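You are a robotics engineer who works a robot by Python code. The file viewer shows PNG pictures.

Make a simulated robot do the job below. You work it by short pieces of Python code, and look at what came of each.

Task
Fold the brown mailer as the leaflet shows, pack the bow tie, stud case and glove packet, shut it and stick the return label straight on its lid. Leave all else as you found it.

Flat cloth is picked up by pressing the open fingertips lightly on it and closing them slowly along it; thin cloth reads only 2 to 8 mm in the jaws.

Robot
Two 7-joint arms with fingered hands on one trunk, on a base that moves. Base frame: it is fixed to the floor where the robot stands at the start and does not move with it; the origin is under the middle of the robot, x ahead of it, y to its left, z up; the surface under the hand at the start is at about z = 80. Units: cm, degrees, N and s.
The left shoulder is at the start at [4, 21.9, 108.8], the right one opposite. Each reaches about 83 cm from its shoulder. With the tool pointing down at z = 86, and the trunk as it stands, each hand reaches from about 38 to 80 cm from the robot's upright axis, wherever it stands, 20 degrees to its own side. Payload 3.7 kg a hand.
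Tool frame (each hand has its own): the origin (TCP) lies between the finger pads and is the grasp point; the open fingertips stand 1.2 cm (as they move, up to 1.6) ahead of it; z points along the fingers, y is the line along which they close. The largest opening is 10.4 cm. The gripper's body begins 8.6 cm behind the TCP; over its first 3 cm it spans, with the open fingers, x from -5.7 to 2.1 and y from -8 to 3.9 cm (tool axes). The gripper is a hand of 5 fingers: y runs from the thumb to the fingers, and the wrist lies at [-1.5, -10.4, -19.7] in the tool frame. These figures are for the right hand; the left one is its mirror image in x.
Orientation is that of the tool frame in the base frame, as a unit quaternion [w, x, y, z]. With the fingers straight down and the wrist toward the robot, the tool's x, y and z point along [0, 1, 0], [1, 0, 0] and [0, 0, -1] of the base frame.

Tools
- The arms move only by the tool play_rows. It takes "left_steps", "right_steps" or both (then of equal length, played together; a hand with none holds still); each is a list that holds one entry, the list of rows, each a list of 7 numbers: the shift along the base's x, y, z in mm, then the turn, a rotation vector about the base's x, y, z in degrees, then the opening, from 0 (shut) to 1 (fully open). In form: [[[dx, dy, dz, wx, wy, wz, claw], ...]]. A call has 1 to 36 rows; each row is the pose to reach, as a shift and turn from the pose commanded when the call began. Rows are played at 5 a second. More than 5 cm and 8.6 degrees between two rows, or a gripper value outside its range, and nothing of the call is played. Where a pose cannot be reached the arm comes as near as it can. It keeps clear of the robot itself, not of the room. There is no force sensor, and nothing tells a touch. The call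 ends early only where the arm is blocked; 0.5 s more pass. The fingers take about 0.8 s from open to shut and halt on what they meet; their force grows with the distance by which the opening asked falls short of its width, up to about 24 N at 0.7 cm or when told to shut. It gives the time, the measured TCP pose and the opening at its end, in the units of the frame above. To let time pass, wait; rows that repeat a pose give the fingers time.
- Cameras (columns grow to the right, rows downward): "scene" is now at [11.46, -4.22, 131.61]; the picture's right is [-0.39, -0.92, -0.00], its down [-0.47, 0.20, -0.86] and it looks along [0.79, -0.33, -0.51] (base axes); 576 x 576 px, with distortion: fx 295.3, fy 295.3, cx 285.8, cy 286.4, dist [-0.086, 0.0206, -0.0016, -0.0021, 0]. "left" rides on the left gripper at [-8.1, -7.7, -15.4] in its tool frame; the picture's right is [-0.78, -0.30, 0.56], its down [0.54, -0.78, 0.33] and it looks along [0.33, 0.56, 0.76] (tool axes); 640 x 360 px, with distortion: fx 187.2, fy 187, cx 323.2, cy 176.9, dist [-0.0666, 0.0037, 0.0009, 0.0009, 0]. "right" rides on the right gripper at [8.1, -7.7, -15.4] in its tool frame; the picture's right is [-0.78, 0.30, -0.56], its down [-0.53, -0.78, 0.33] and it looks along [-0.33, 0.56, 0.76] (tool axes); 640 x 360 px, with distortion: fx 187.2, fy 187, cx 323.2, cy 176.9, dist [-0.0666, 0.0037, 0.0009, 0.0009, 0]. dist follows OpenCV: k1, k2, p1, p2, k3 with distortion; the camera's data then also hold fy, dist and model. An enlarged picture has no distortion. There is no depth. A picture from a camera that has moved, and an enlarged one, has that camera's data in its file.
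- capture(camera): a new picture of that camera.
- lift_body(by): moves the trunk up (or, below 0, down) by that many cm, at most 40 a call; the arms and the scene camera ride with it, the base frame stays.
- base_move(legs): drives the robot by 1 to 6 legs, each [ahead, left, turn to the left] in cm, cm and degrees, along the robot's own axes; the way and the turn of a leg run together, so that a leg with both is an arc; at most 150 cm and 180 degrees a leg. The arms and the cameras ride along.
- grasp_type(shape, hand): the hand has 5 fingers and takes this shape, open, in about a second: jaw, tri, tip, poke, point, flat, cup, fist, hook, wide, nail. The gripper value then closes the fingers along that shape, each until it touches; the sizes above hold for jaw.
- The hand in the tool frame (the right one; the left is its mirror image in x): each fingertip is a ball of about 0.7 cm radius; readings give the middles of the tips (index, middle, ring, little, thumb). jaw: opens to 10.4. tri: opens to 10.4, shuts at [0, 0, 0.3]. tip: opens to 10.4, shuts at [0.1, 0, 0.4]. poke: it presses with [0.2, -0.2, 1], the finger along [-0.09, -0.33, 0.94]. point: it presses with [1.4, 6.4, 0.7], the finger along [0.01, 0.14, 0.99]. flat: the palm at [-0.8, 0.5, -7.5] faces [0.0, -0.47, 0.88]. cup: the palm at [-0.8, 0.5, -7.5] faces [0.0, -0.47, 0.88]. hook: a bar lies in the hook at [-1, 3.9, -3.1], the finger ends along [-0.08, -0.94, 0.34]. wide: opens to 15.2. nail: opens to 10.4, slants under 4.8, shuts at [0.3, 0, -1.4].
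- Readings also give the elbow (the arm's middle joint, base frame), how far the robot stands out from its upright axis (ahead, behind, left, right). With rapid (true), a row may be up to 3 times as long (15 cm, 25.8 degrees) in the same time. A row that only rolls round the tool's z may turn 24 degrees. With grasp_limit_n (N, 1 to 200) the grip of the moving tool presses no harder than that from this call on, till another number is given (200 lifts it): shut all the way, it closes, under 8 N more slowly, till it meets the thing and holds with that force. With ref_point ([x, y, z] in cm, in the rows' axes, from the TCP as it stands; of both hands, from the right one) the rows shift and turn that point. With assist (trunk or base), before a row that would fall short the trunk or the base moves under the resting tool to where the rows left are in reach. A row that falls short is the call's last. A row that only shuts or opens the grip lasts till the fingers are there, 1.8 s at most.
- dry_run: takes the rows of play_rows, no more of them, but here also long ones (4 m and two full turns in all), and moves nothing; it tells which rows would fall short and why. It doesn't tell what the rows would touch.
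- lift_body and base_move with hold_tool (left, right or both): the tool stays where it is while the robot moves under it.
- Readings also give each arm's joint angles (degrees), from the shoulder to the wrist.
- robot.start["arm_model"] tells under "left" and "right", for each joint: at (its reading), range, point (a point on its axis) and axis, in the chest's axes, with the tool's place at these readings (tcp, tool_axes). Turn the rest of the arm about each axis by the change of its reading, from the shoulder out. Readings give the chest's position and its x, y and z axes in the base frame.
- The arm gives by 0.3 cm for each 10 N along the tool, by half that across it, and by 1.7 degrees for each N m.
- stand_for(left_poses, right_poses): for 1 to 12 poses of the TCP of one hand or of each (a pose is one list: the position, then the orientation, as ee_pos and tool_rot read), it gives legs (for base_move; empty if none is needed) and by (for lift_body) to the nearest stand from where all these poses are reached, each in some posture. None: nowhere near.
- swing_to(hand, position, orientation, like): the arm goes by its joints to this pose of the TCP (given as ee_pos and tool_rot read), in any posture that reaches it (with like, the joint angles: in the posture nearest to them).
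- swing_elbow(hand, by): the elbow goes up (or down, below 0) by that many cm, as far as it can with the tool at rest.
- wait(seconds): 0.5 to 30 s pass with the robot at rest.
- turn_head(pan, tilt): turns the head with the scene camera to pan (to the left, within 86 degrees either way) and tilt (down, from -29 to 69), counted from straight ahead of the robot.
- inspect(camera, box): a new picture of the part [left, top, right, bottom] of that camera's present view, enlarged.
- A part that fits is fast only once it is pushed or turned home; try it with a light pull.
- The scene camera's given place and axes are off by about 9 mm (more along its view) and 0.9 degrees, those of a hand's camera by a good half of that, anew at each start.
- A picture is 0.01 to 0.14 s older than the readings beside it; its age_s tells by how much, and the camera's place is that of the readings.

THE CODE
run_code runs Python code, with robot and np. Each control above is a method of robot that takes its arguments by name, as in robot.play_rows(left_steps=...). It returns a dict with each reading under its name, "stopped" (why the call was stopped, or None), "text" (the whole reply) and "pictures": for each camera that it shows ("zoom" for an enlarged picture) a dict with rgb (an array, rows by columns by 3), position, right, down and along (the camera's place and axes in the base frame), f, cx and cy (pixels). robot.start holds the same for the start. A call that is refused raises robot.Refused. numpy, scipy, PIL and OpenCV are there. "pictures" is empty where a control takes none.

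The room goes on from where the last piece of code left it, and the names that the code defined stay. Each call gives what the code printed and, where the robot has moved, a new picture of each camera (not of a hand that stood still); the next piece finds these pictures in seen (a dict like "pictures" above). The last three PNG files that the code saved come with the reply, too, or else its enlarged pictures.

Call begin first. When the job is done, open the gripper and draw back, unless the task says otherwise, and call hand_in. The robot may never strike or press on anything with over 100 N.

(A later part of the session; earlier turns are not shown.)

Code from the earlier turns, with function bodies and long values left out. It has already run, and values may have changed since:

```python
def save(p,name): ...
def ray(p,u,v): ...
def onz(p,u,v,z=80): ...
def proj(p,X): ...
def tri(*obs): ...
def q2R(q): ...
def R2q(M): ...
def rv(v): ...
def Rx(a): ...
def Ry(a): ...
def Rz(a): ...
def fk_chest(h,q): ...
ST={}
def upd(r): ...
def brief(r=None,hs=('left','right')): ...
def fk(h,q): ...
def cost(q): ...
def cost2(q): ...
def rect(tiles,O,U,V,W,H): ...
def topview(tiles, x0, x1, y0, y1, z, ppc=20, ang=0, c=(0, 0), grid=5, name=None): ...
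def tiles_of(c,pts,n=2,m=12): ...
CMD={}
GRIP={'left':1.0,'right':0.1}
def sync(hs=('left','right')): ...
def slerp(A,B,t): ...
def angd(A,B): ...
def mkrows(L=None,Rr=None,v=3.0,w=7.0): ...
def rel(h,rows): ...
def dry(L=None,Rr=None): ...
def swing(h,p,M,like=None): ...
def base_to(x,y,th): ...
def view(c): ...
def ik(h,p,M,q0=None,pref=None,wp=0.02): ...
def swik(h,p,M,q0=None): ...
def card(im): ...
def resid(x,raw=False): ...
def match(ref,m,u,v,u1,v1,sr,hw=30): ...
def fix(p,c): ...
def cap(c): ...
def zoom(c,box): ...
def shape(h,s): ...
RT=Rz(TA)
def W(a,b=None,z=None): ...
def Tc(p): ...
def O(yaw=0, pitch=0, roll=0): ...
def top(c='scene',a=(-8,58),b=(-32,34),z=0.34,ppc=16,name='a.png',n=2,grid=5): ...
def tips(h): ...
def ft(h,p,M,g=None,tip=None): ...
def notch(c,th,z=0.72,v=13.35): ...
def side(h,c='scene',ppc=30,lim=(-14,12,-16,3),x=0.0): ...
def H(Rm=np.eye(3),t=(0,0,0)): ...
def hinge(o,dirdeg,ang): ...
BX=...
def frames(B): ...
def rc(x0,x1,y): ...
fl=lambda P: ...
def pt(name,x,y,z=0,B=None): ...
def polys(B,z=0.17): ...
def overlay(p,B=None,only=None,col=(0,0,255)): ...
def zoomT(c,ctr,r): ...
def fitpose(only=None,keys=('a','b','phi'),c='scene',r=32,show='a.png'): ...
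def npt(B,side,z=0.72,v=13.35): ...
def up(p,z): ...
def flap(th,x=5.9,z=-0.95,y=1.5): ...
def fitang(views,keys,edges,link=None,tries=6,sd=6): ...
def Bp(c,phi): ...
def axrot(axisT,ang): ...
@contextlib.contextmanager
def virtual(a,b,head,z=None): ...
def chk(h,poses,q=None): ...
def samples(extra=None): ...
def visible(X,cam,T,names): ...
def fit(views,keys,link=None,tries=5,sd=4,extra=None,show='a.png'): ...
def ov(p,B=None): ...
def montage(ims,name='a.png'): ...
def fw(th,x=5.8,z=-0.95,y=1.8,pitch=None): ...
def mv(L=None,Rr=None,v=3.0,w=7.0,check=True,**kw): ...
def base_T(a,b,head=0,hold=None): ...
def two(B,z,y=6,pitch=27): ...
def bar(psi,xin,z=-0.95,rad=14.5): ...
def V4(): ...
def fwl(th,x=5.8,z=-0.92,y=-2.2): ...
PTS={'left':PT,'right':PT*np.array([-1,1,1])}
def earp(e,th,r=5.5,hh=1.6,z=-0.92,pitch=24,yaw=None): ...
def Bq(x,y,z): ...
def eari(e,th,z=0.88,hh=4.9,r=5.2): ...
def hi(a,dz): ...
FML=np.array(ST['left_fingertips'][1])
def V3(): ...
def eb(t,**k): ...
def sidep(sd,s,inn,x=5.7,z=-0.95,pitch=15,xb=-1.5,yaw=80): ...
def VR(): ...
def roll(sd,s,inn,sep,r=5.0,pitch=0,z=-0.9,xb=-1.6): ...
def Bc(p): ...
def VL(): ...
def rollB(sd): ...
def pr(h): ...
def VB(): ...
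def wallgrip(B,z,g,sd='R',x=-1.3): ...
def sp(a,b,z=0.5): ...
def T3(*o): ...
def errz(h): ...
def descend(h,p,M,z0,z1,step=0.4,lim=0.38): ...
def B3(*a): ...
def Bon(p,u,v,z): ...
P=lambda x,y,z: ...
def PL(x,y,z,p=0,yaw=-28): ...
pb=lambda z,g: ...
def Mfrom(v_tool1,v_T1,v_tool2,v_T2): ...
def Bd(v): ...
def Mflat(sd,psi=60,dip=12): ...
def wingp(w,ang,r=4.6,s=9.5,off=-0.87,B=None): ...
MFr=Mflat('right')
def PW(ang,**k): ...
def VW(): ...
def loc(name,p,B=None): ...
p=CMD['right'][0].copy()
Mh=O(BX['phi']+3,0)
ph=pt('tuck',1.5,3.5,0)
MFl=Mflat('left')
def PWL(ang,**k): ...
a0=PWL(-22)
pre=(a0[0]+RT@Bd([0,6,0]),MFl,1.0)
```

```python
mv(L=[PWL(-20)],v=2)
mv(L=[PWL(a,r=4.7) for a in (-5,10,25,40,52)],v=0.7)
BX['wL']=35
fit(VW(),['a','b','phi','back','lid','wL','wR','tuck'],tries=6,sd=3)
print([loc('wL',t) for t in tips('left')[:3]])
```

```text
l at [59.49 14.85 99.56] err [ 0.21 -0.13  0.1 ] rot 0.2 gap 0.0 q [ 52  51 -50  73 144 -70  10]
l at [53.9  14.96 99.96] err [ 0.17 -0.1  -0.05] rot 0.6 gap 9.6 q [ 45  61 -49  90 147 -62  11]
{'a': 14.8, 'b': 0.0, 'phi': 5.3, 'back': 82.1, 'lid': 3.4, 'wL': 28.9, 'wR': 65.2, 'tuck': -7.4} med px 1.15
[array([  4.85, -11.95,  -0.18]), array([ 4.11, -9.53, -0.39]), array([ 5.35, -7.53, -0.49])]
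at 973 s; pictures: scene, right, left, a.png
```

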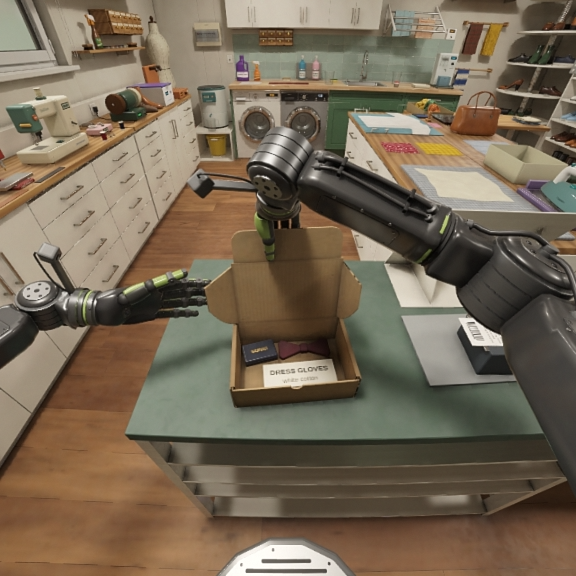

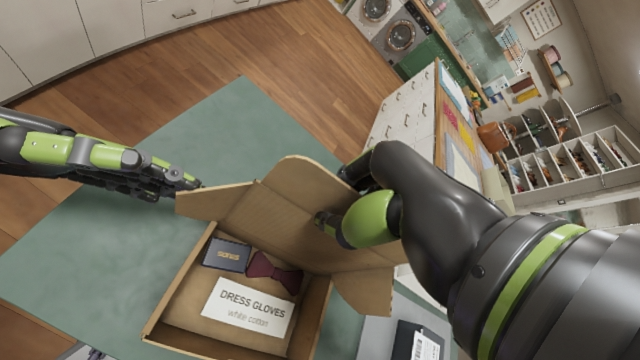

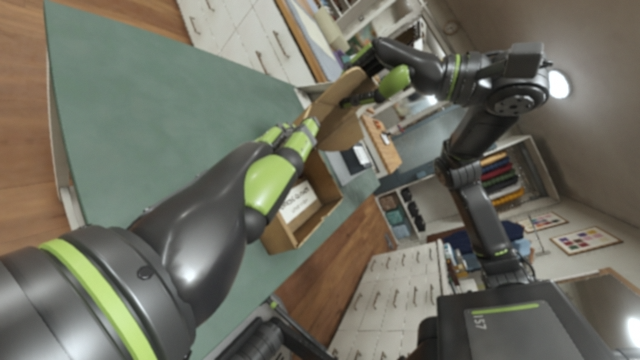

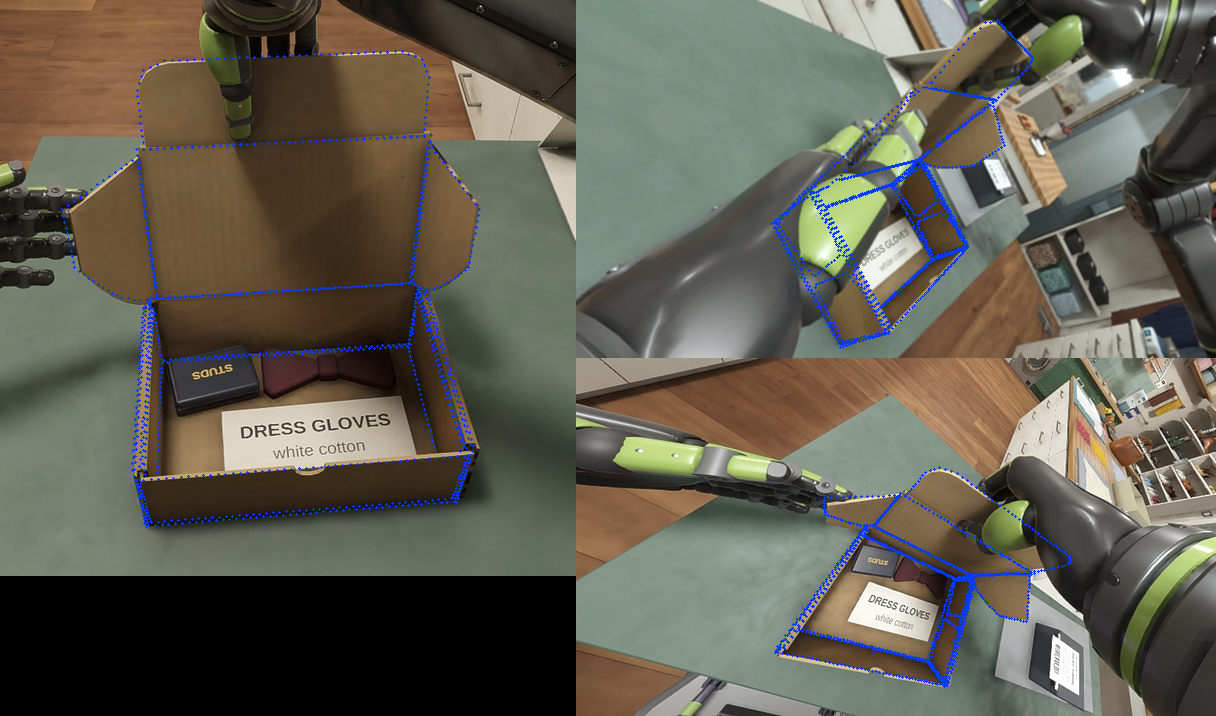

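```python
mv(L=[PWL(a,r=4.5) for a in (42,54,66,76)],v=0.6)
BX['wL']=70;BX['back']=85.5;BX['lid']=-3;BX['tuck']=2
fit(VW(),['a','b','phi','back','lid','wL','wR','tuck'],tries=6,sd=3)
print([loc('wL',t) for t in tips('left')[:3]])
```

```text
l at [51.62 13.45 99.98] err [ 0.24  0.06 -0.  ] rot 0.5 gap 9.6 q [ 42  63 -48  97 147 -56  12]
{'a': 14.9, 'b': -0.1, 'phi': 5.7, 'back': 87.3, 'lid': -6.2, 'wL': 68.4, 'wR': 66.3, 'tuck': 1.7} med px 0.97
[array([  5.47, -11.43,  -0.76]), array([ 4.14, -9.12, -0.86]), array([ 5.21, -7.09, -1.65])]
at 975 s; pictures: scene, left, a.png
```

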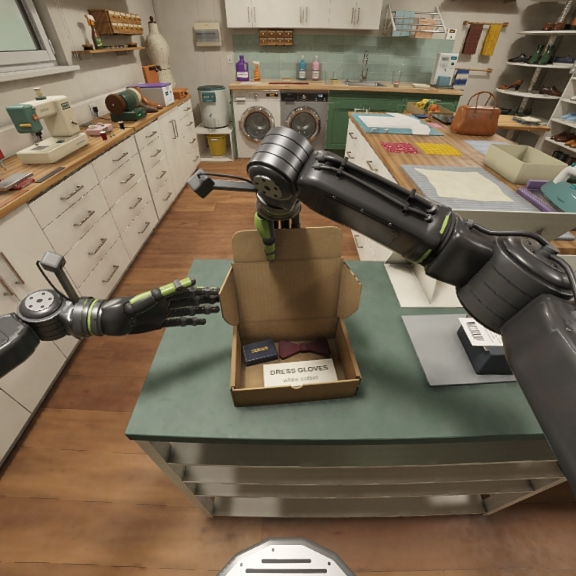

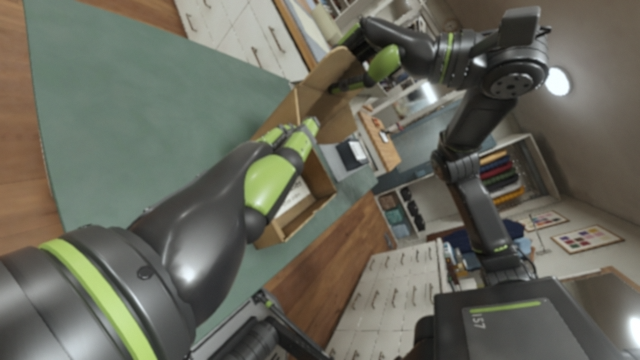

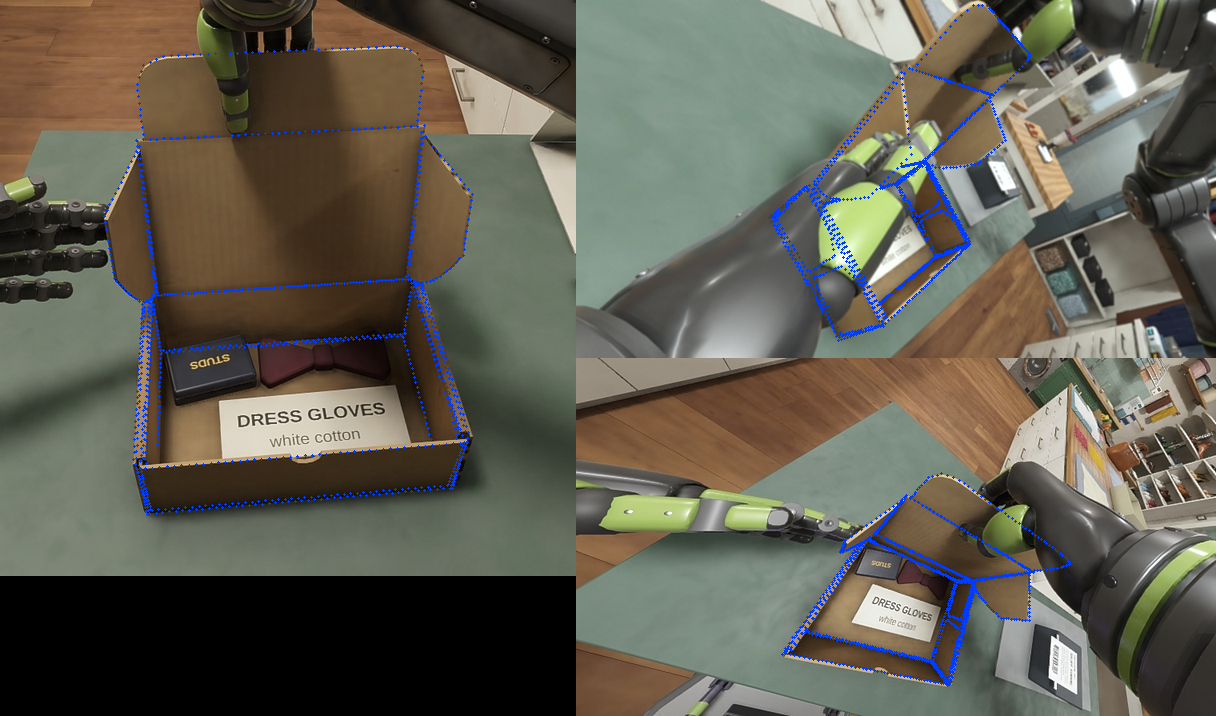

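```python
mv(L=[PWL(a,r=4.2) for a in (84,94,104,111)],v=0.6)
BX['wL']=105
fit(VW(),['a','b','phi','back','lid','wL','wR','tuck'],tries=4,sd=3,show='b.png')
print([loc('wL',t) for t in tips('left')[:3]])
p=CMD['left'][0].copy()
mv(L=[(p+RT@np.array([0.4,2.5,0]),MFl,1.0),(p+RT@np.array([0.5,6,0]),MFl,1.0),(p+RT@np.array([-3,11,3]),MFl,1.0)],v=0.9)
mv(Rr=[(W(ph),Mh,0.2),(W(ph),Mh,0.4),None,(W(ph+[0,0,9]),Mh,0.4),(W(ph+[-8,-16,10]),O(15,5),0.4)],v=2)
BX['wL']=70
fit(VW(),['a','b','phi','back','lid','wL','wR','tuck'],tries=6,sd=3)
```

```text
l at [ 51.38  10.63 100.33] err [0.08 0.02 0.04] rot 0.7 gap 0.0 q [ 43  60 -50 100 144 -53  16]
{'a': 14.8, 'b': -0.1, 'phi': 4.6, 'back': 85.4, 'lid': -2.8, 'wL': 104.5, 'wR': 66.7, 'tuck': -2.2} med px 0.87
[array([  4.77, -11.79,  -1.22]), array([ 4.38, -9.56, -0.67]), array([ 4.34, -7.47, -1.84])]
l at [ 49.88  21.9  103.37] err [ 0.08 -0.02  0.08] rot 0.3 gap 0.0 q [ 38  74 -43  95 156 -67   7]
r at [ 55.71 -15.52 113.71] err [ 0.   -0.07  0.07] rot 0.3 gap 4.0 q [ 93  38 -58 108  68 -96  48]
{'a': 14.8, 'b': 1.3, 'phi': -1.7, 'back': 86.7, 'lid': -4.0, 'wL': 70.7, 'wR': 67.8, 'tuck': 1.6} med px 0.88
at 985 s; pictures: scene, right, left, b.png, a.png
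```

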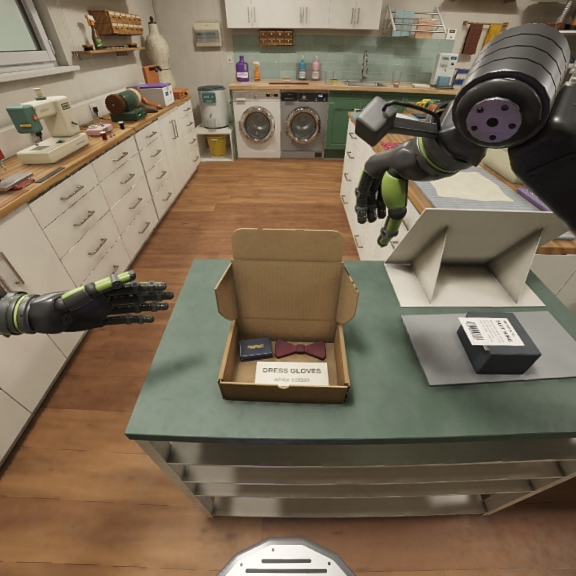

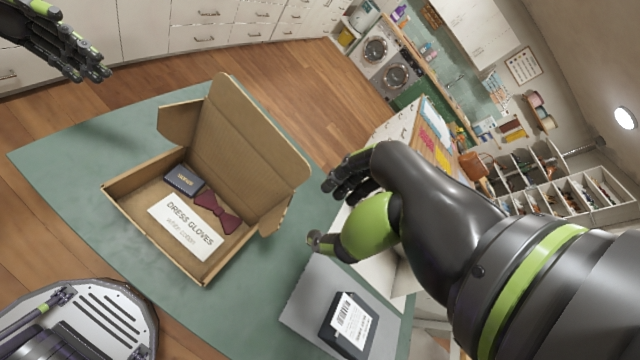

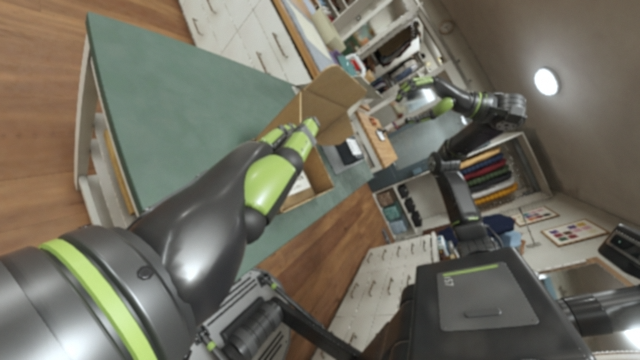

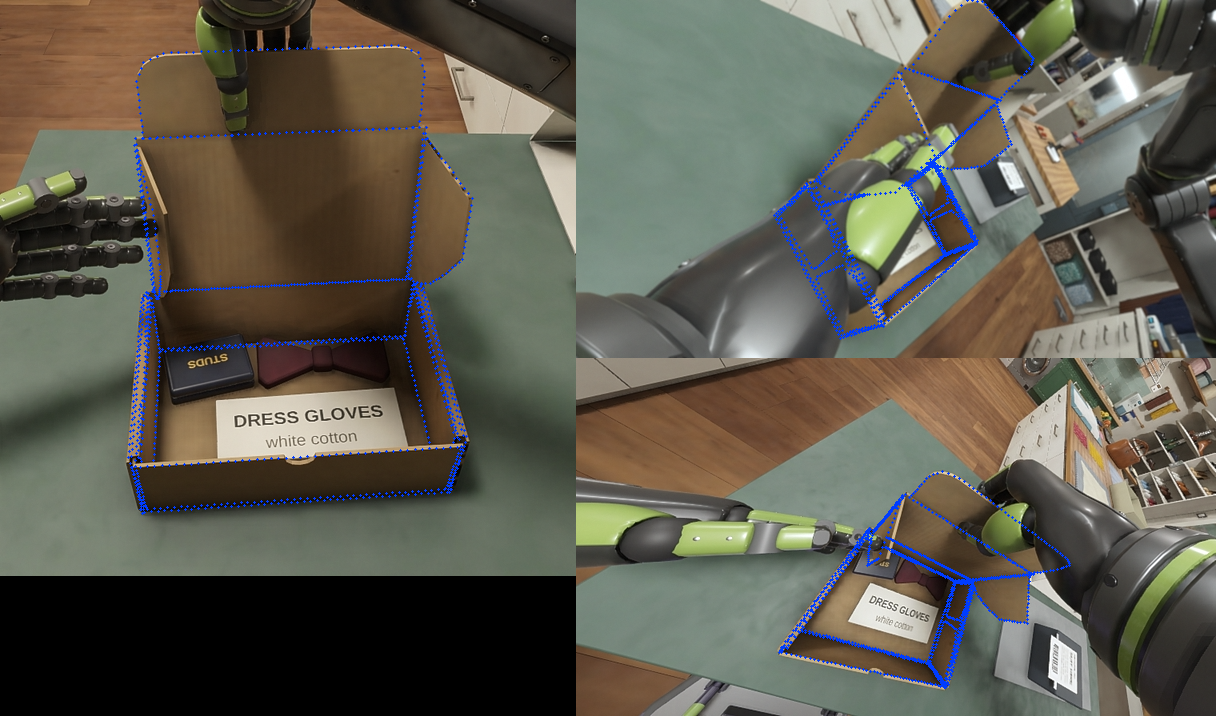

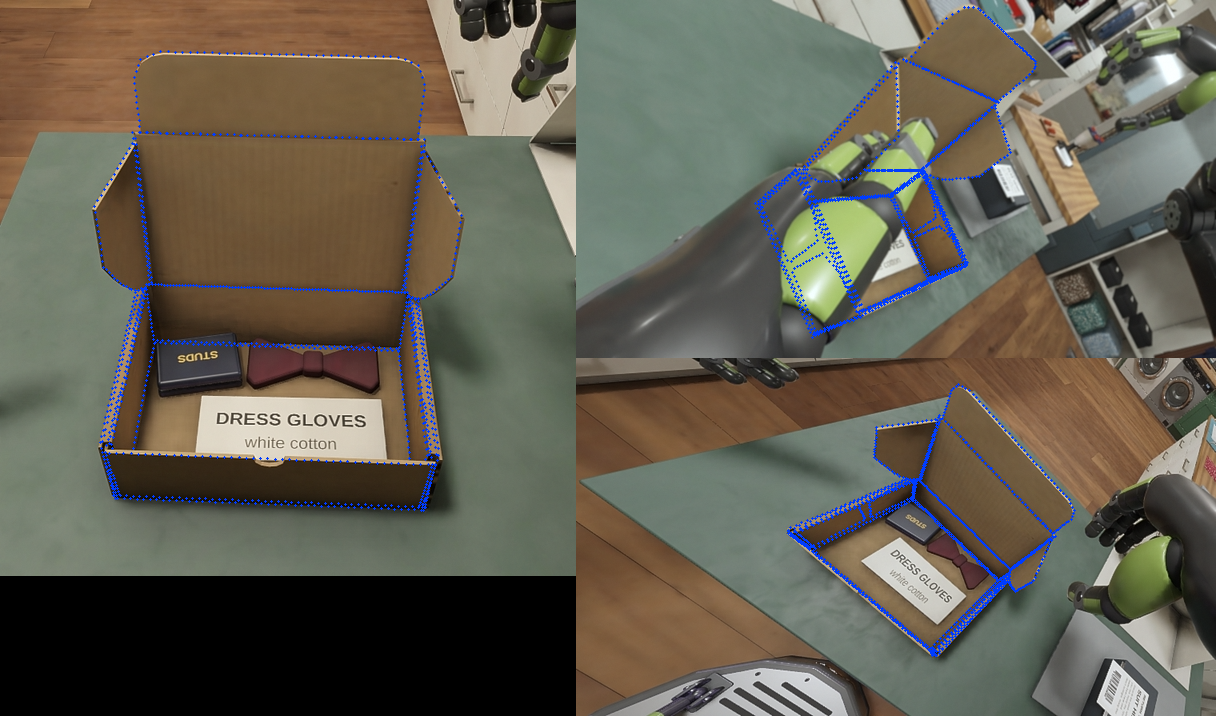

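```python
c12,s12=np.cos(np.radians(10)),np.sin(np.radians(10))
MS=Mfrom([0,0.88,0.47],Bd([np.cos(np.radians(20))*c12,-np.sin(np.radians(20))*c12,s12]),[0,-0.47,0.88],[0,0,-1])
def SUP(d): return ft('left',pt('lid',12.2,0.3,0.17+0.7+d),MS,tip=FML,g=1.0)
MT=O(12,0)
def tuckp(ang,r=4.8,y=-0.3,off=-0.8,B=None):
    B=dict(B or BX);B['tuck']=ang
    return pt('tuck',r,y,off,B)
def PT_(ang,**k): return ft('right',tuckp(ang,**k),MT,tip=PTS['right'],g=0.0)
chk('left',[SUP(12)[:2],SUP(0)[:2]])
chk('right',[PT_(-15)[:2],PT_(50)[:2],PT_(100)[:2]])
print(Tc(SUP(0)[0]),[Bc(tuckp(a)).round(1) for a in (-15,0,50,100)])
```

```text
l [  9  24 -50 144 -21 -68  38] 0.56 0.4 elbow [-23.  34.   5.] wrist [-14.  12.  22.]
l [ 13  10 -31 124  -3 -56  18] 0.0 0.0 elbow [-21.  27.   4.] wrist [-2. 12. 21.]
r [ 84  19 -60  93  53 -96  50] 0.0 0.0 elbow [  1. -30.  32.] wrist [11. -6. 46.]
r [ 89  24 -67 105  60 -96  62] 0.0 0.0 elbow [  1. -32.  35.] wrist [ 6. -5. 46.]
r [ 85  25 -69 112  57 -97  66] 0.0 0.0 elbow [  0. -33.  33.] wrist [ 4. -5. 42.]
[16.39  3.01 11.65] [array([12.3, -0.3, 26.2]), array([11.1, -0.3, 26.7]), array([ 7.1, -0.3, 26.2]), array([ 4.9, -0.3, 22.7])]
at 985 s; pictures: none, as the robot has not moved
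```

```python
print(tips('left').round(1))
mv(L=[ft('left',(14,24,22),MFl,tip=FML,g=1.0),ft('left',(14,10,21),MS,tip=FML,g=1.0),SUP(8),SUP(2)],v=2.5,w=8)
shape('right','point')
print(GRIP)
g_=GRIP['right']
def PT_(ang,**k): return ft('right',tuckp(ang,**k),MT,tip=PTS['right'],g=g_)
a0=PT_(-12)
mv(Rr=[hi(a0,6),a0],v=2.5)
mv(L=[SUP(0.1)],v=0.7)
print(loc('lid',tips('left')[1]),loc('tuck',tips('right')[0]),ST['right_fingertips'])
montage(VW(),'m.png')
```

```text
[[15.6 21.9 22.8]
 [16.1 21.3 20.5]
 [15.3 22.6 18.5]
 [13.7 25.  16.9]
 [13.8 25.2 26.7]]
DRY: left hand would fall short: row 13, 14, 15, 16, 17, 18 (row 13: joint 4 at its end (1 is at the shoulder); short by 0.6 cm and 3.0 degrees; another posture of the arm reaches the last pose; with assist the robot looks for a place from which the rows are in reach)
left fingertips at the last pose, as now bent (base frame): [[60.1, -4.7, 99.8], [62.1, -3.3, 100.0], [62.4, -0.9, 99.9], [61.3, 2.3, 99.4], [54.7, -5.1, 99.2]]
Traceback (most recent call last):
  File "code145", line 2, in <module>
    mv(L=[ft('left',(14,24,22),MFl,tip=FML,g=1.0),ft('left',(14,10,21),MS,tip=FML,g=1.0),SUP(8),SUP(2)],v=2.5,w=8)
    ~~^^^^^^^^^^^^^^^^^^^^^^^^^^^^^^^^^^^^^^^^^^^^^^^^^^^^^^^^^^^^^^^^^^^^^^^^^^^^^^^^^^^^^^^^^^^^^^^^^^^^^^^^^^^^
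  File "code57", line 6, in mv
    if 'every row is in reach' not in r['text']: print('DRY:',r['text'][:700]);raise RuntimeError('not in reach, nothing moved')
                                                                               ^^^^^^^^^^^^^^^^^^^^^^^^^^^^^^^^^^^^^^^^^^^^^^^^^
RuntimeError: not in reach, nothing moved
at 985 s; pictures: scene
```

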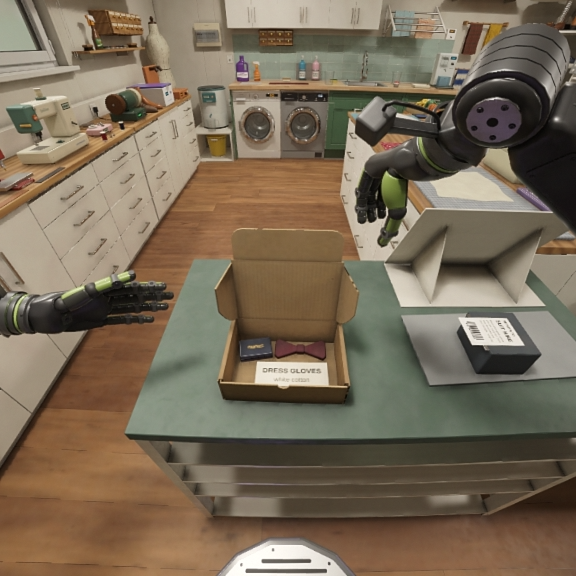

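```python
base_T(-38.4,0.5,0)
MS=Mfrom([0,0.88,0.47],Bd([np.cos(np.radians(28))*c12,-np.sin(np.radians(28))*c12,s12]),[0,-0.47,0.88],[0,0,-1])
print(tips('left').round(1))
mv(L=[ft('left',(14,14,21.5),Mflat('left',50,5),tip=FML,g=1.0),ft('left',(15,6,21),MS,tip=FML,g=1.0),SUP(6),SUP(2)],v=2.5,w=8)
shape('right','point')
print(GRIP)
g_=GRIP['right']
def PT_(ang,**k): return ft('right',tuckp(ang,**k),MT,tip=PTS['right'],g=g_)
a0=PT_(-12)
mv(Rr=[hi(a0,6),a0],v=2.5)
mv(L=[SUP(0.1)],v=0.7)
print(loc('lid',tips('left')[1]),loc('tuck',tips('right')[0]),ST['right_fingertips'])
montage(VW(),'m.png')
```

```text
base None [-38.49   0.26] 0.2
[[10.4 22.  22.9]
 [10.9 21.4 20.5]
 [10.1 22.6 18.5]
 [ 8.5 25.1 16.9]
 [ 8.6 25.2 26.8]]
l at [55.69  0.21 91.83] err [-0.02 -0.13 -0.07] rot 0.4 gap 0.0 q [ 36  35 -52 117   7 -45  44]
right point 0.0 [[1.31, 6.61, -0.12], [-0.95, -0.65, -5.63], [-2.52, -1.14, -5.71], [-3.77, -1.05, -6.32], [1.75, 3.25, -2.68]]
{'left': 1.0, 'right': 1.0}
r at [ 61.52  -6.53 106.44] err [ 0.24 -0.06  0.05] rot 0.1 gap 0.0 q [ 90  17 -68  80  59 -87  46]
l at [57.62  0.09 91.64] err [ 0.05  0.06 -0.02] rot 0.4 gap 0.0 q [ 39  34 -53 113   8 -42  44]
[12.2   0.31  0.76] [ 4.65 -0.33 -2.26] [[1.33, 6.28, -0.02], [-0.9, -0.7, -5.66], [-2.44, -0.96, -6.2], [-3.65, -0.98, -6.72], [1.85, 3.03, -2.71]]
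at 997 s; pictures: scene, right, left, m.png
```

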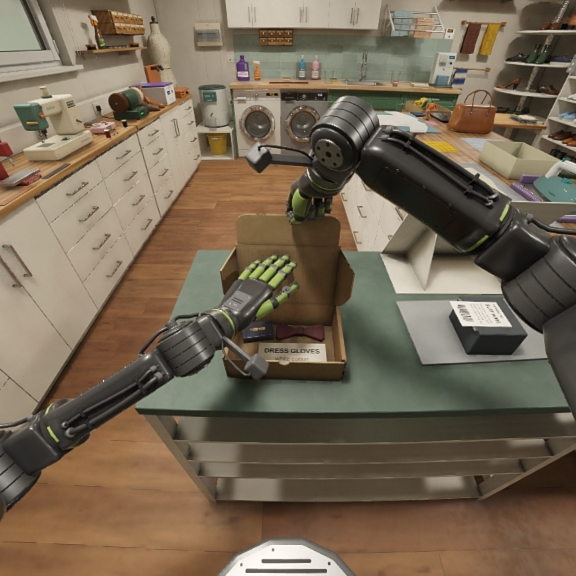

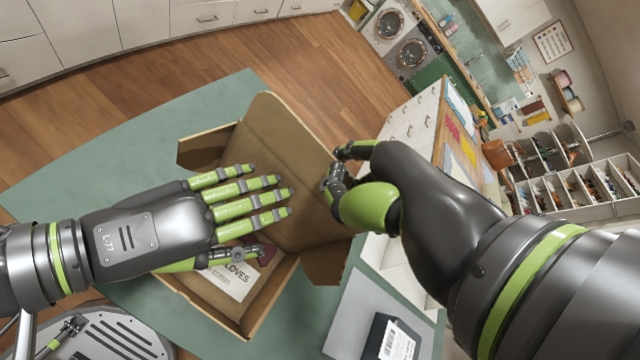

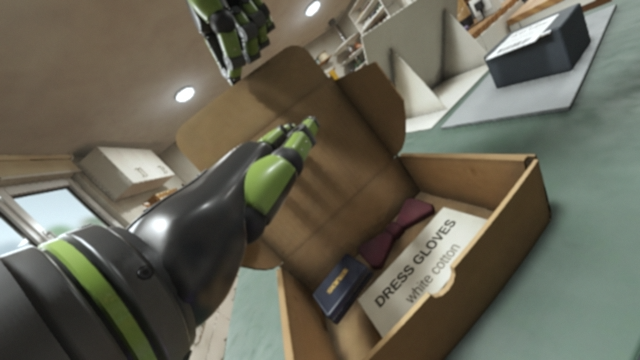

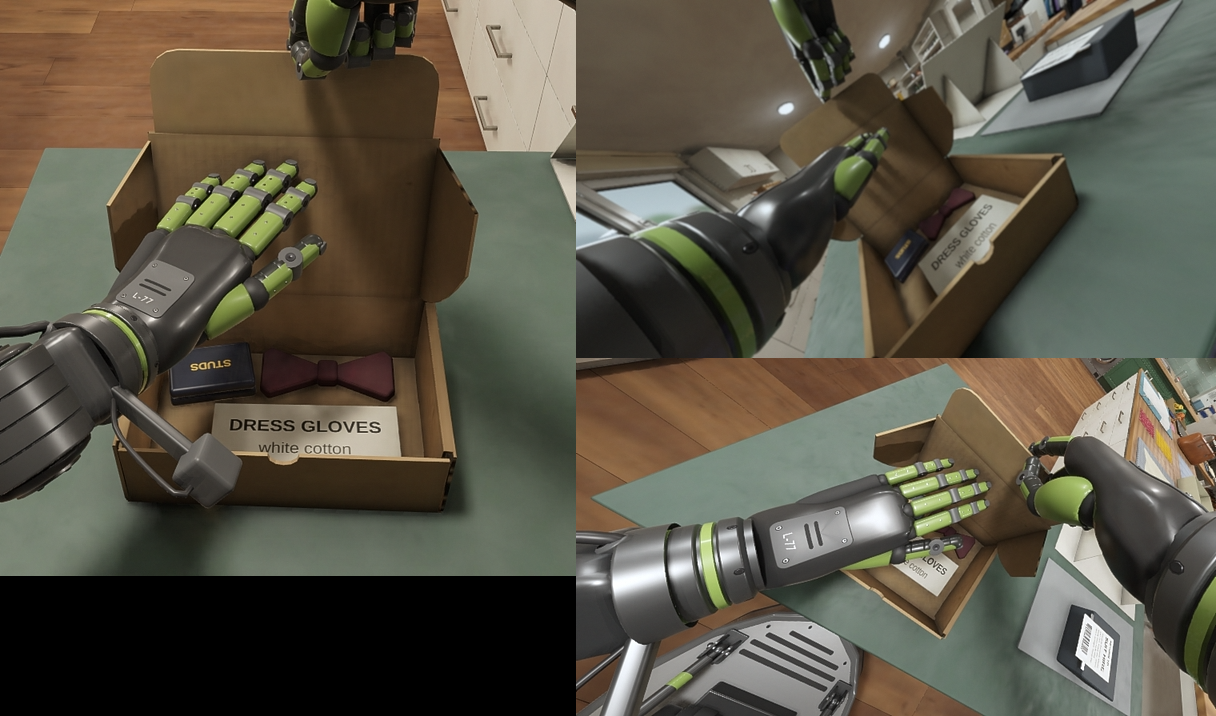

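```python
mv(Rr=[PT_(a) for a in (0,15,30,45,58)],v=0.7)
BX['tuck']=48
fit(VW(),['a','b','phi','back','lid','tuck'],tries=6,sd=3)
print(loc('lid',tips('left')[1]),loc('tuck',tips('right')[0]))
```

```text
r at [ 56.2   -5.53 106.08] err [0.39 0.04 0.29] rot 0.8 gap 0.0 q [ 89  21 -67  95  58 -92  55]
{'a': 16.9, 'b': 1.6, 'phi': -7.4, 'back': 91.3, 'lid': 0.1, 'tuck': 28.6} med px 1.06
[12.24  0.33  0.86] [ 4.36  0.07 -0.75]
at 999 s; pictures: scene, right, a.png
```

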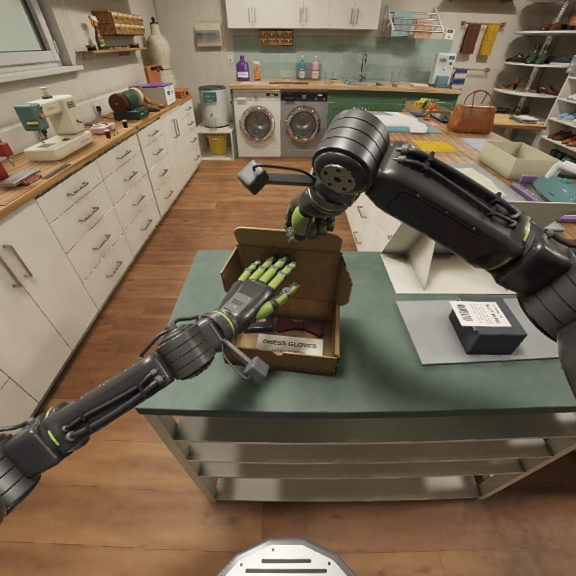

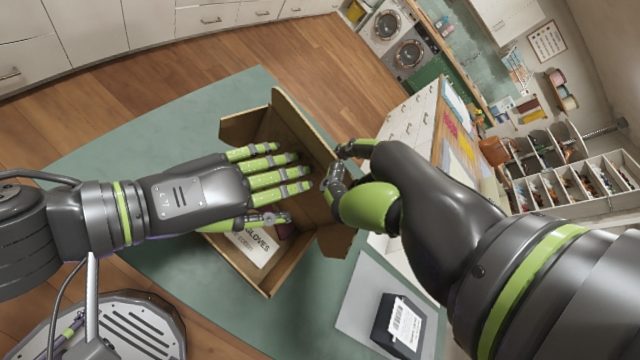

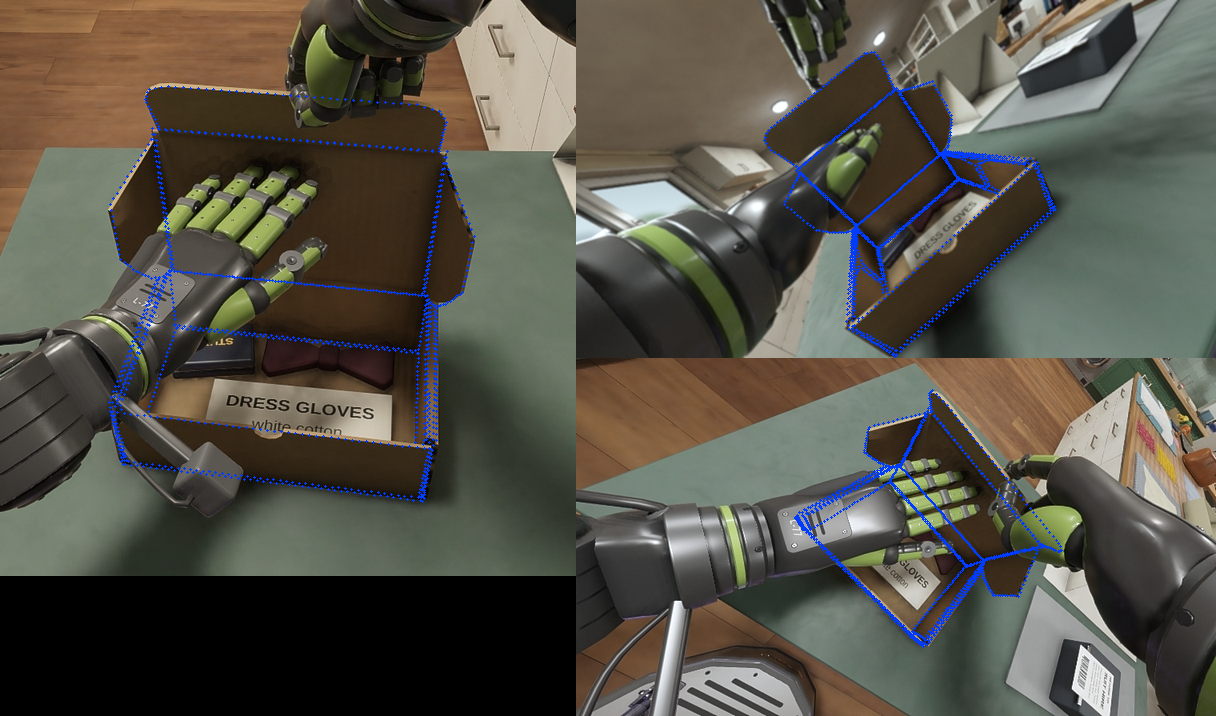

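```python
for st in range(2):
    t0=BX['tuck']
    mv(Rr=[PT_(t0+12,r=4.8,y=0.8),PT_(t0+24,r=5.0,y=1.0)],v=0.6)
    BX['tuck']=t0+16
    fit(VW(),['a','b','phi','back','lid','tuck'],tries=6,sd=3,show='ab'[st]+'.png')
    print(loc('lid',tips('left')[1]),loc('tuck',tips('right')[0]))
```

```text
r at [ 55.36  -4.24 105.98] err [ 0.31 -0.16  0.14] rot 0.9 gap 0.0 q [ 89  19 -67  96  58 -94  57]
{'a': 19.6, 'b': 1.8, 'phi': -6.9, 'back': 91.7, 'lid': 10.1, 'tuck': 32.0} med px 1.09
[12.33  0.38  0.99] [ 5.01  0.28 -0.58]
r at [ 54.53  -3.6  104.77] err [ 0.16 -0.24  0.19] rot 1.0 gap 9.61 q [ 88  19 -68  98  56 -94  60]
{'a': 20.1, 'b': 2.2, 'phi': -5.4, 'back': 86.1, 'lid': 20.2, 'tuck': 39.9} med px 0.97
[13.28 -0.33  0.98] [ 5.08  0.39 -0.48]
at 1002 s; pictures: scene, right, a.png, b.png
```

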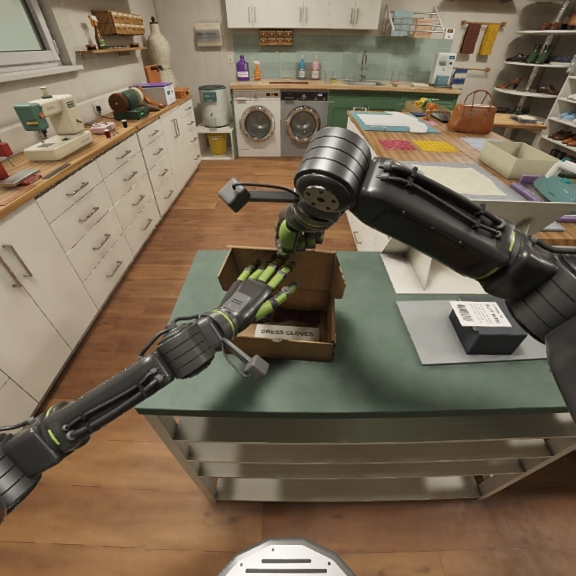

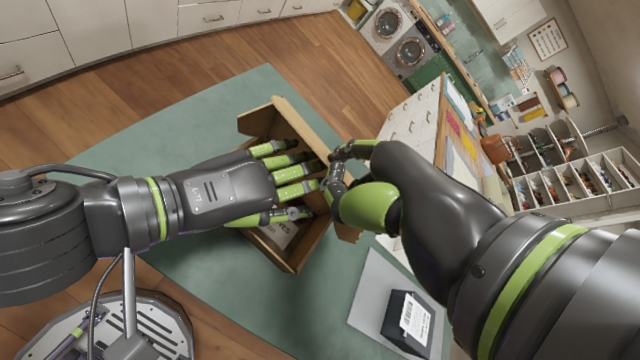

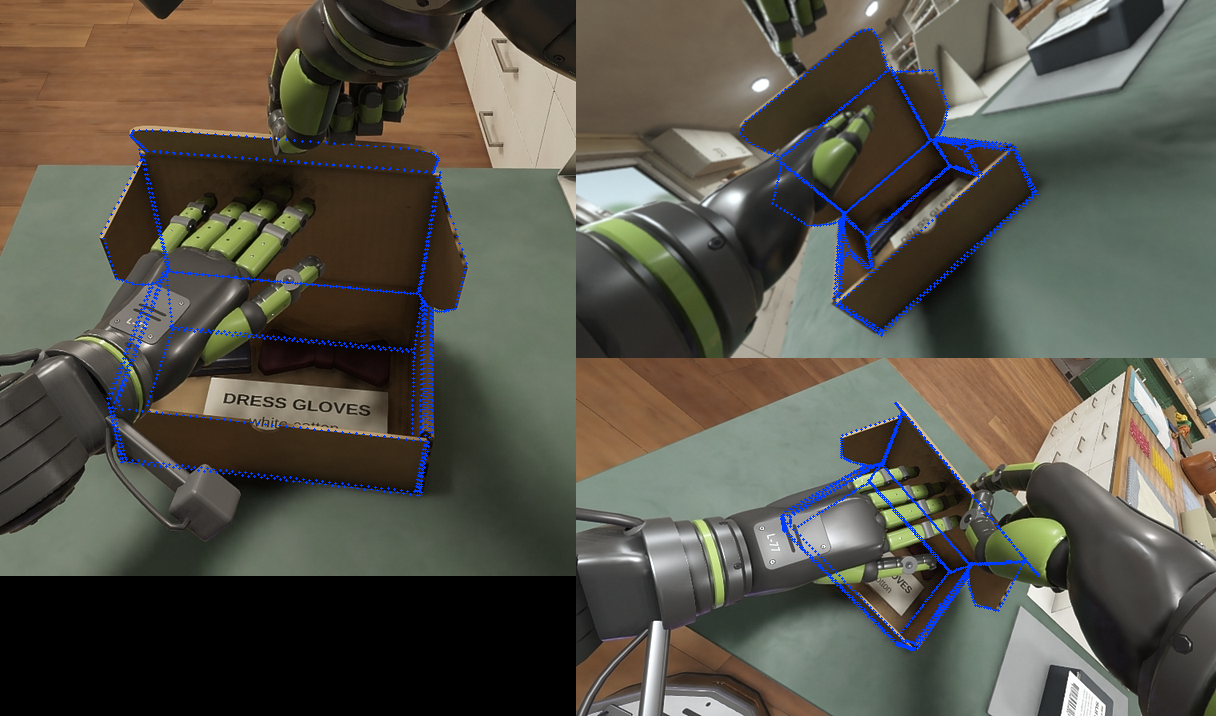

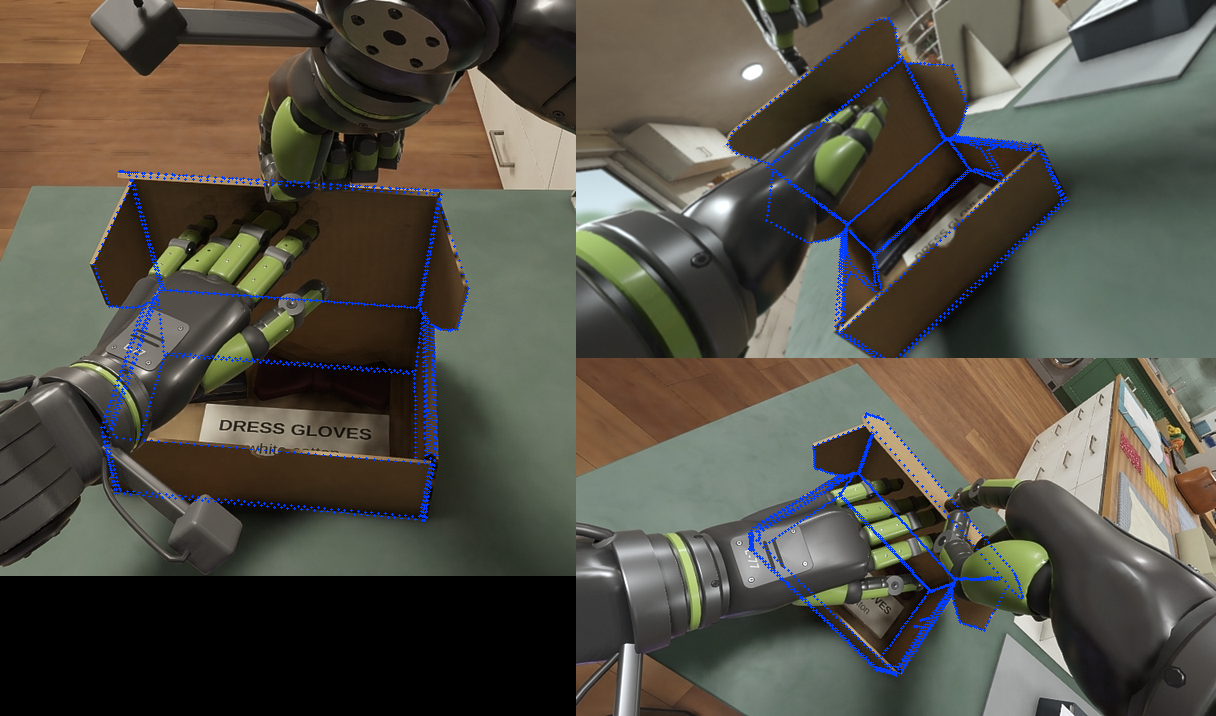

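```python
def SUP(d,s=10.3): return ft('left',pt('lid',s,0.3,0.17+0.7+d),MS,tip=FML,g=1.0)
mv(L=[SUP(0.15)],v=0.6)
fit(VW(),['a','b','phi','back','lid','tuck'],tries=6,sd=3,show='b.png')
t0=BX['tuck']
mv(Rr=[PT_(t0+12,r=5.0,y=0.4),PT_(t0+28,r=5.0,y=0.4)],v=0.6)
BX['tuck']=t0+22
fit(VW(),['a','b','phi','back','lid','tuck','wL','wR'],tries=6,sd=3,show='a.png')
print(loc('lid',tips('left')[1]),loc('tuck',tips('right')[0]))
```

```text
l at [58.46  0.72 88.88] err [-0.07  0.05 -0.15] rot 0.3 gap 0.0 q [ 36  34 -52 109   6 -37  44]
{'a': 20.1, 'b': 2.3, 'phi': -5.2, 'back': 87.3, 'lid': 19.5, 'tuck': 39.8} med px 1.07
r at [ 53.86  -3.27 103.16] err [ 0.27 -0.06  0.27] rot 0.7 gap 9.6 q [ 86  20 -69 100  55 -93  61]
{'a': 20.1, 'b': 2.2, 'phi': -5.2, 'back': 88.6, 'lid': 17.8, 'tuck': 60.8, 'wL': 71.5, 'wR': 71.3} med px 0.9
[9.87 0.26 0.8 ] [ 4.68  0.43 -0.46]
at 1005 s; pictures: scene, right, left, b.png, a.png
```

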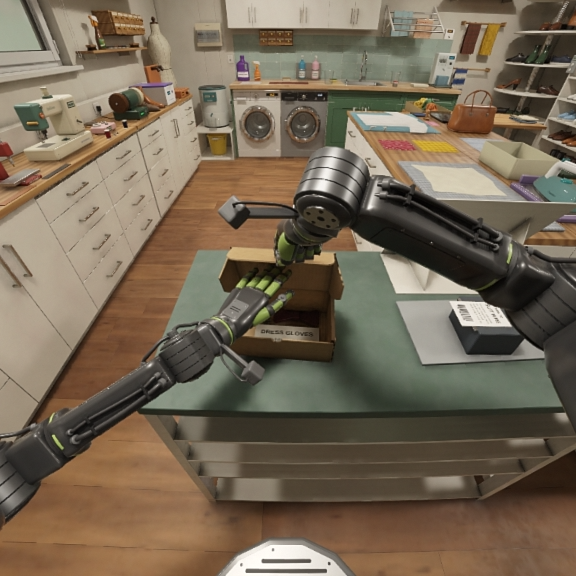

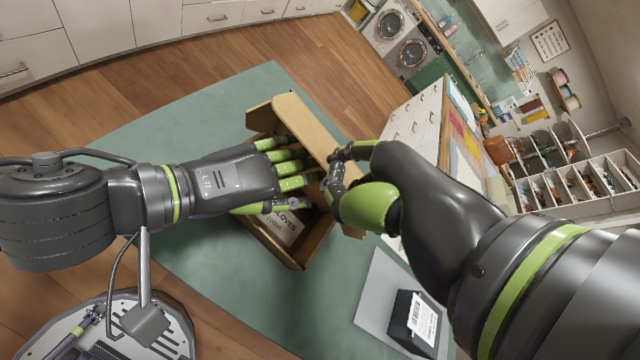

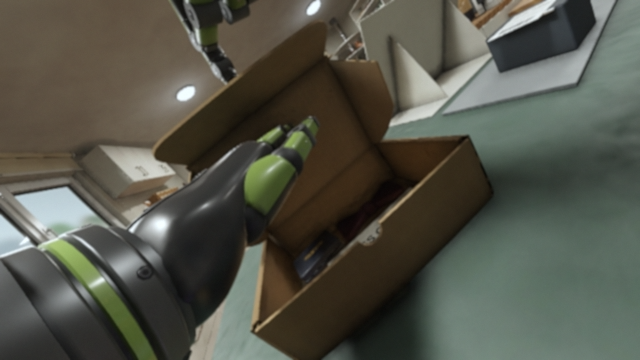

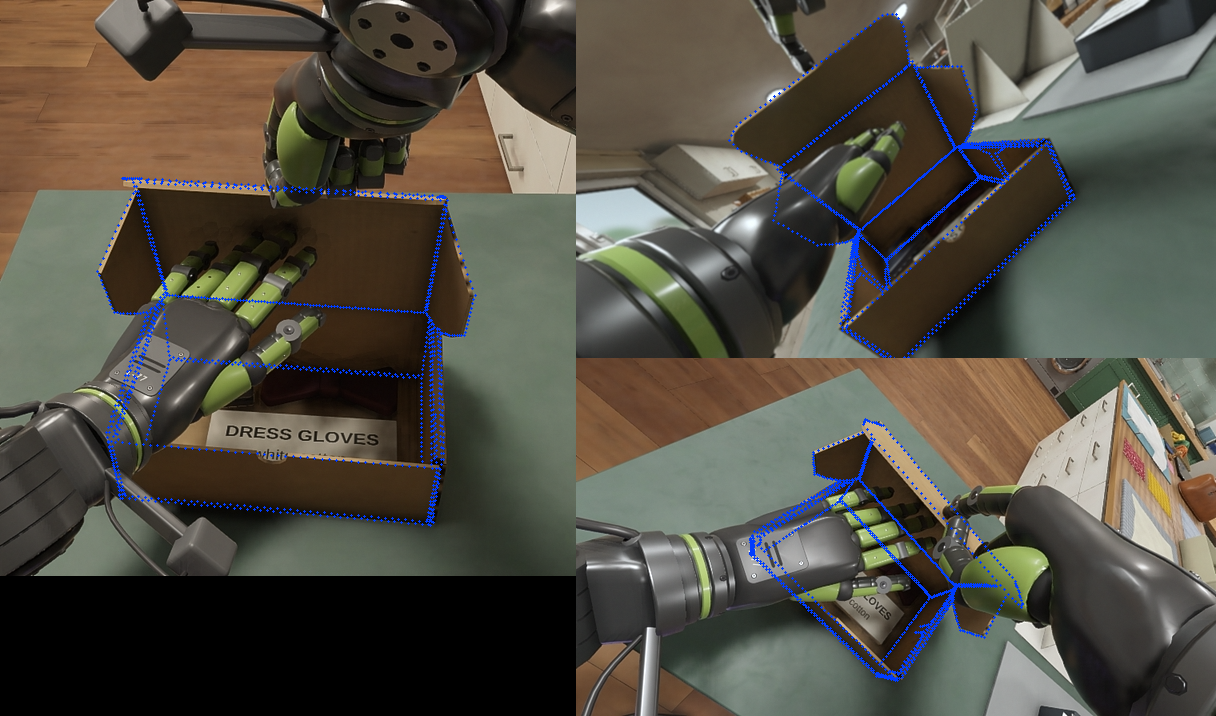

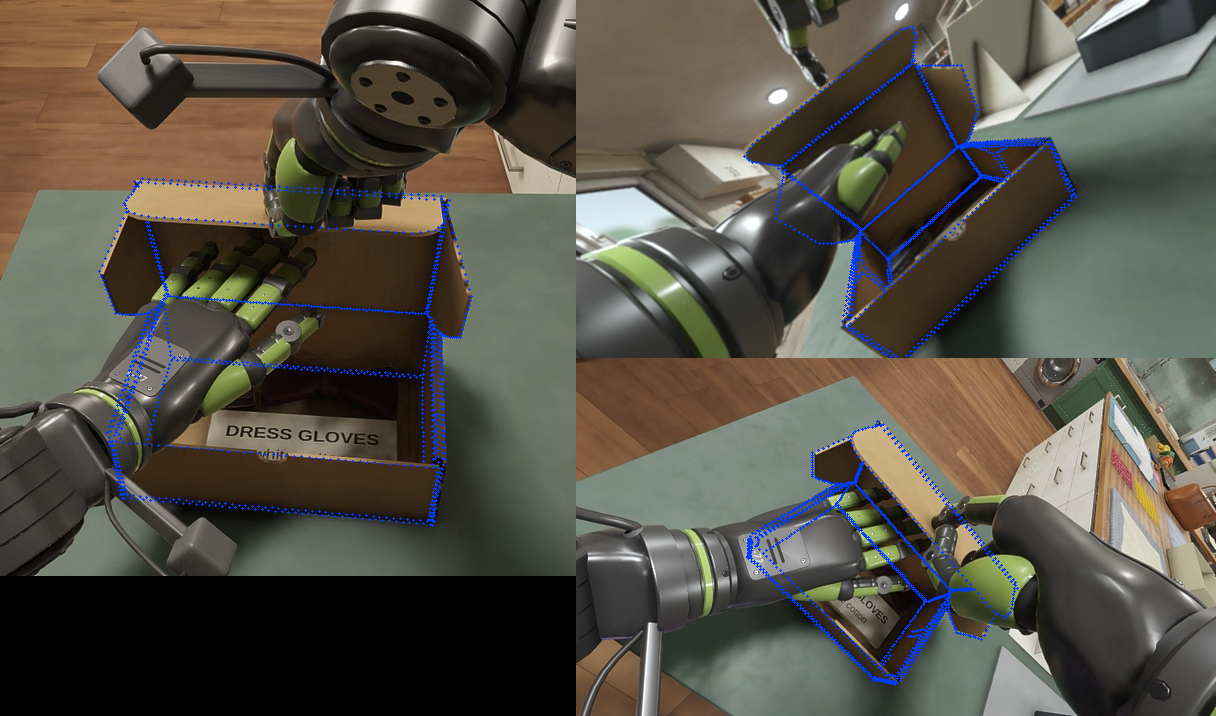

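```python
mv(Rr=[PT_(a,r=4.9,y=0.4) for a in (78,90,100,110)],v=0.6)
BX['tuck']=102
fit(VW(),['a','b','phi','back','lid','tuck'],tries=4,sd=3,show='b.png')
print(loc('lid',tips('left')[1]),loc('tuck',tips('right')[0]))
p=CMD['right'][0].copy()
mv(Rr=[(p+RT@np.array([-0.3,0,2.5]),MT,g_),(p+RT@np.array([0,0,6]),MT,g_),(p+RT@np.array([0,-4,10]),MT,g_)],v=1.0)
p=CMD['left'][0].copy()
mv(L=[(p+RT@np.array([-3,0,0]),MS,1.0),(p+RT@np.array([-12,2,0]),MS,1.0)],v=1.2)
BX['tuck']=62;BX['lid']=5
fit(VW(),['a','b','phi','back','lid','tuck','wL','wR'],tries=8,sd=4,show='a.png')
```

```text
r at [54.03 -3.29 99.8 ] err [0.03 0.1  0.4 ] rot 1.0 gap 9.6 q [ 82  21 -71 101  51 -90  62]
{'a': 20.2, 'b': 2.2, 'phi': -5.1, 'back': 88.8, 'lid': 16.5, 'tuck': 104.3} med px 0.99
[10.18  0.27  0.85] [ 5.07  0.45 -0.79]
r at [ 53.55  -7.4  109.32] err [ 0.09 -0.05 -0.08] rot 0.2 gap 9.6 q [ 91  24 -64  99  62 -97  55]
l at [46.86  4.19 88.92] err [-0.05 -0.07 -0.11] rot 0.2 gap 0.0 q [ 19  43 -49 132  -6 -45  50]
{'a': 20.2, 'b': 2.4, 'phi': -5.3, 'back': 85.6, 'lid': 11.5, 'tuck': 64.8, 'wL': 71.4, 'wR': 68.6} med px 0.69
at 1013 s; pictures: scene, right, left, b.png, a.png
```

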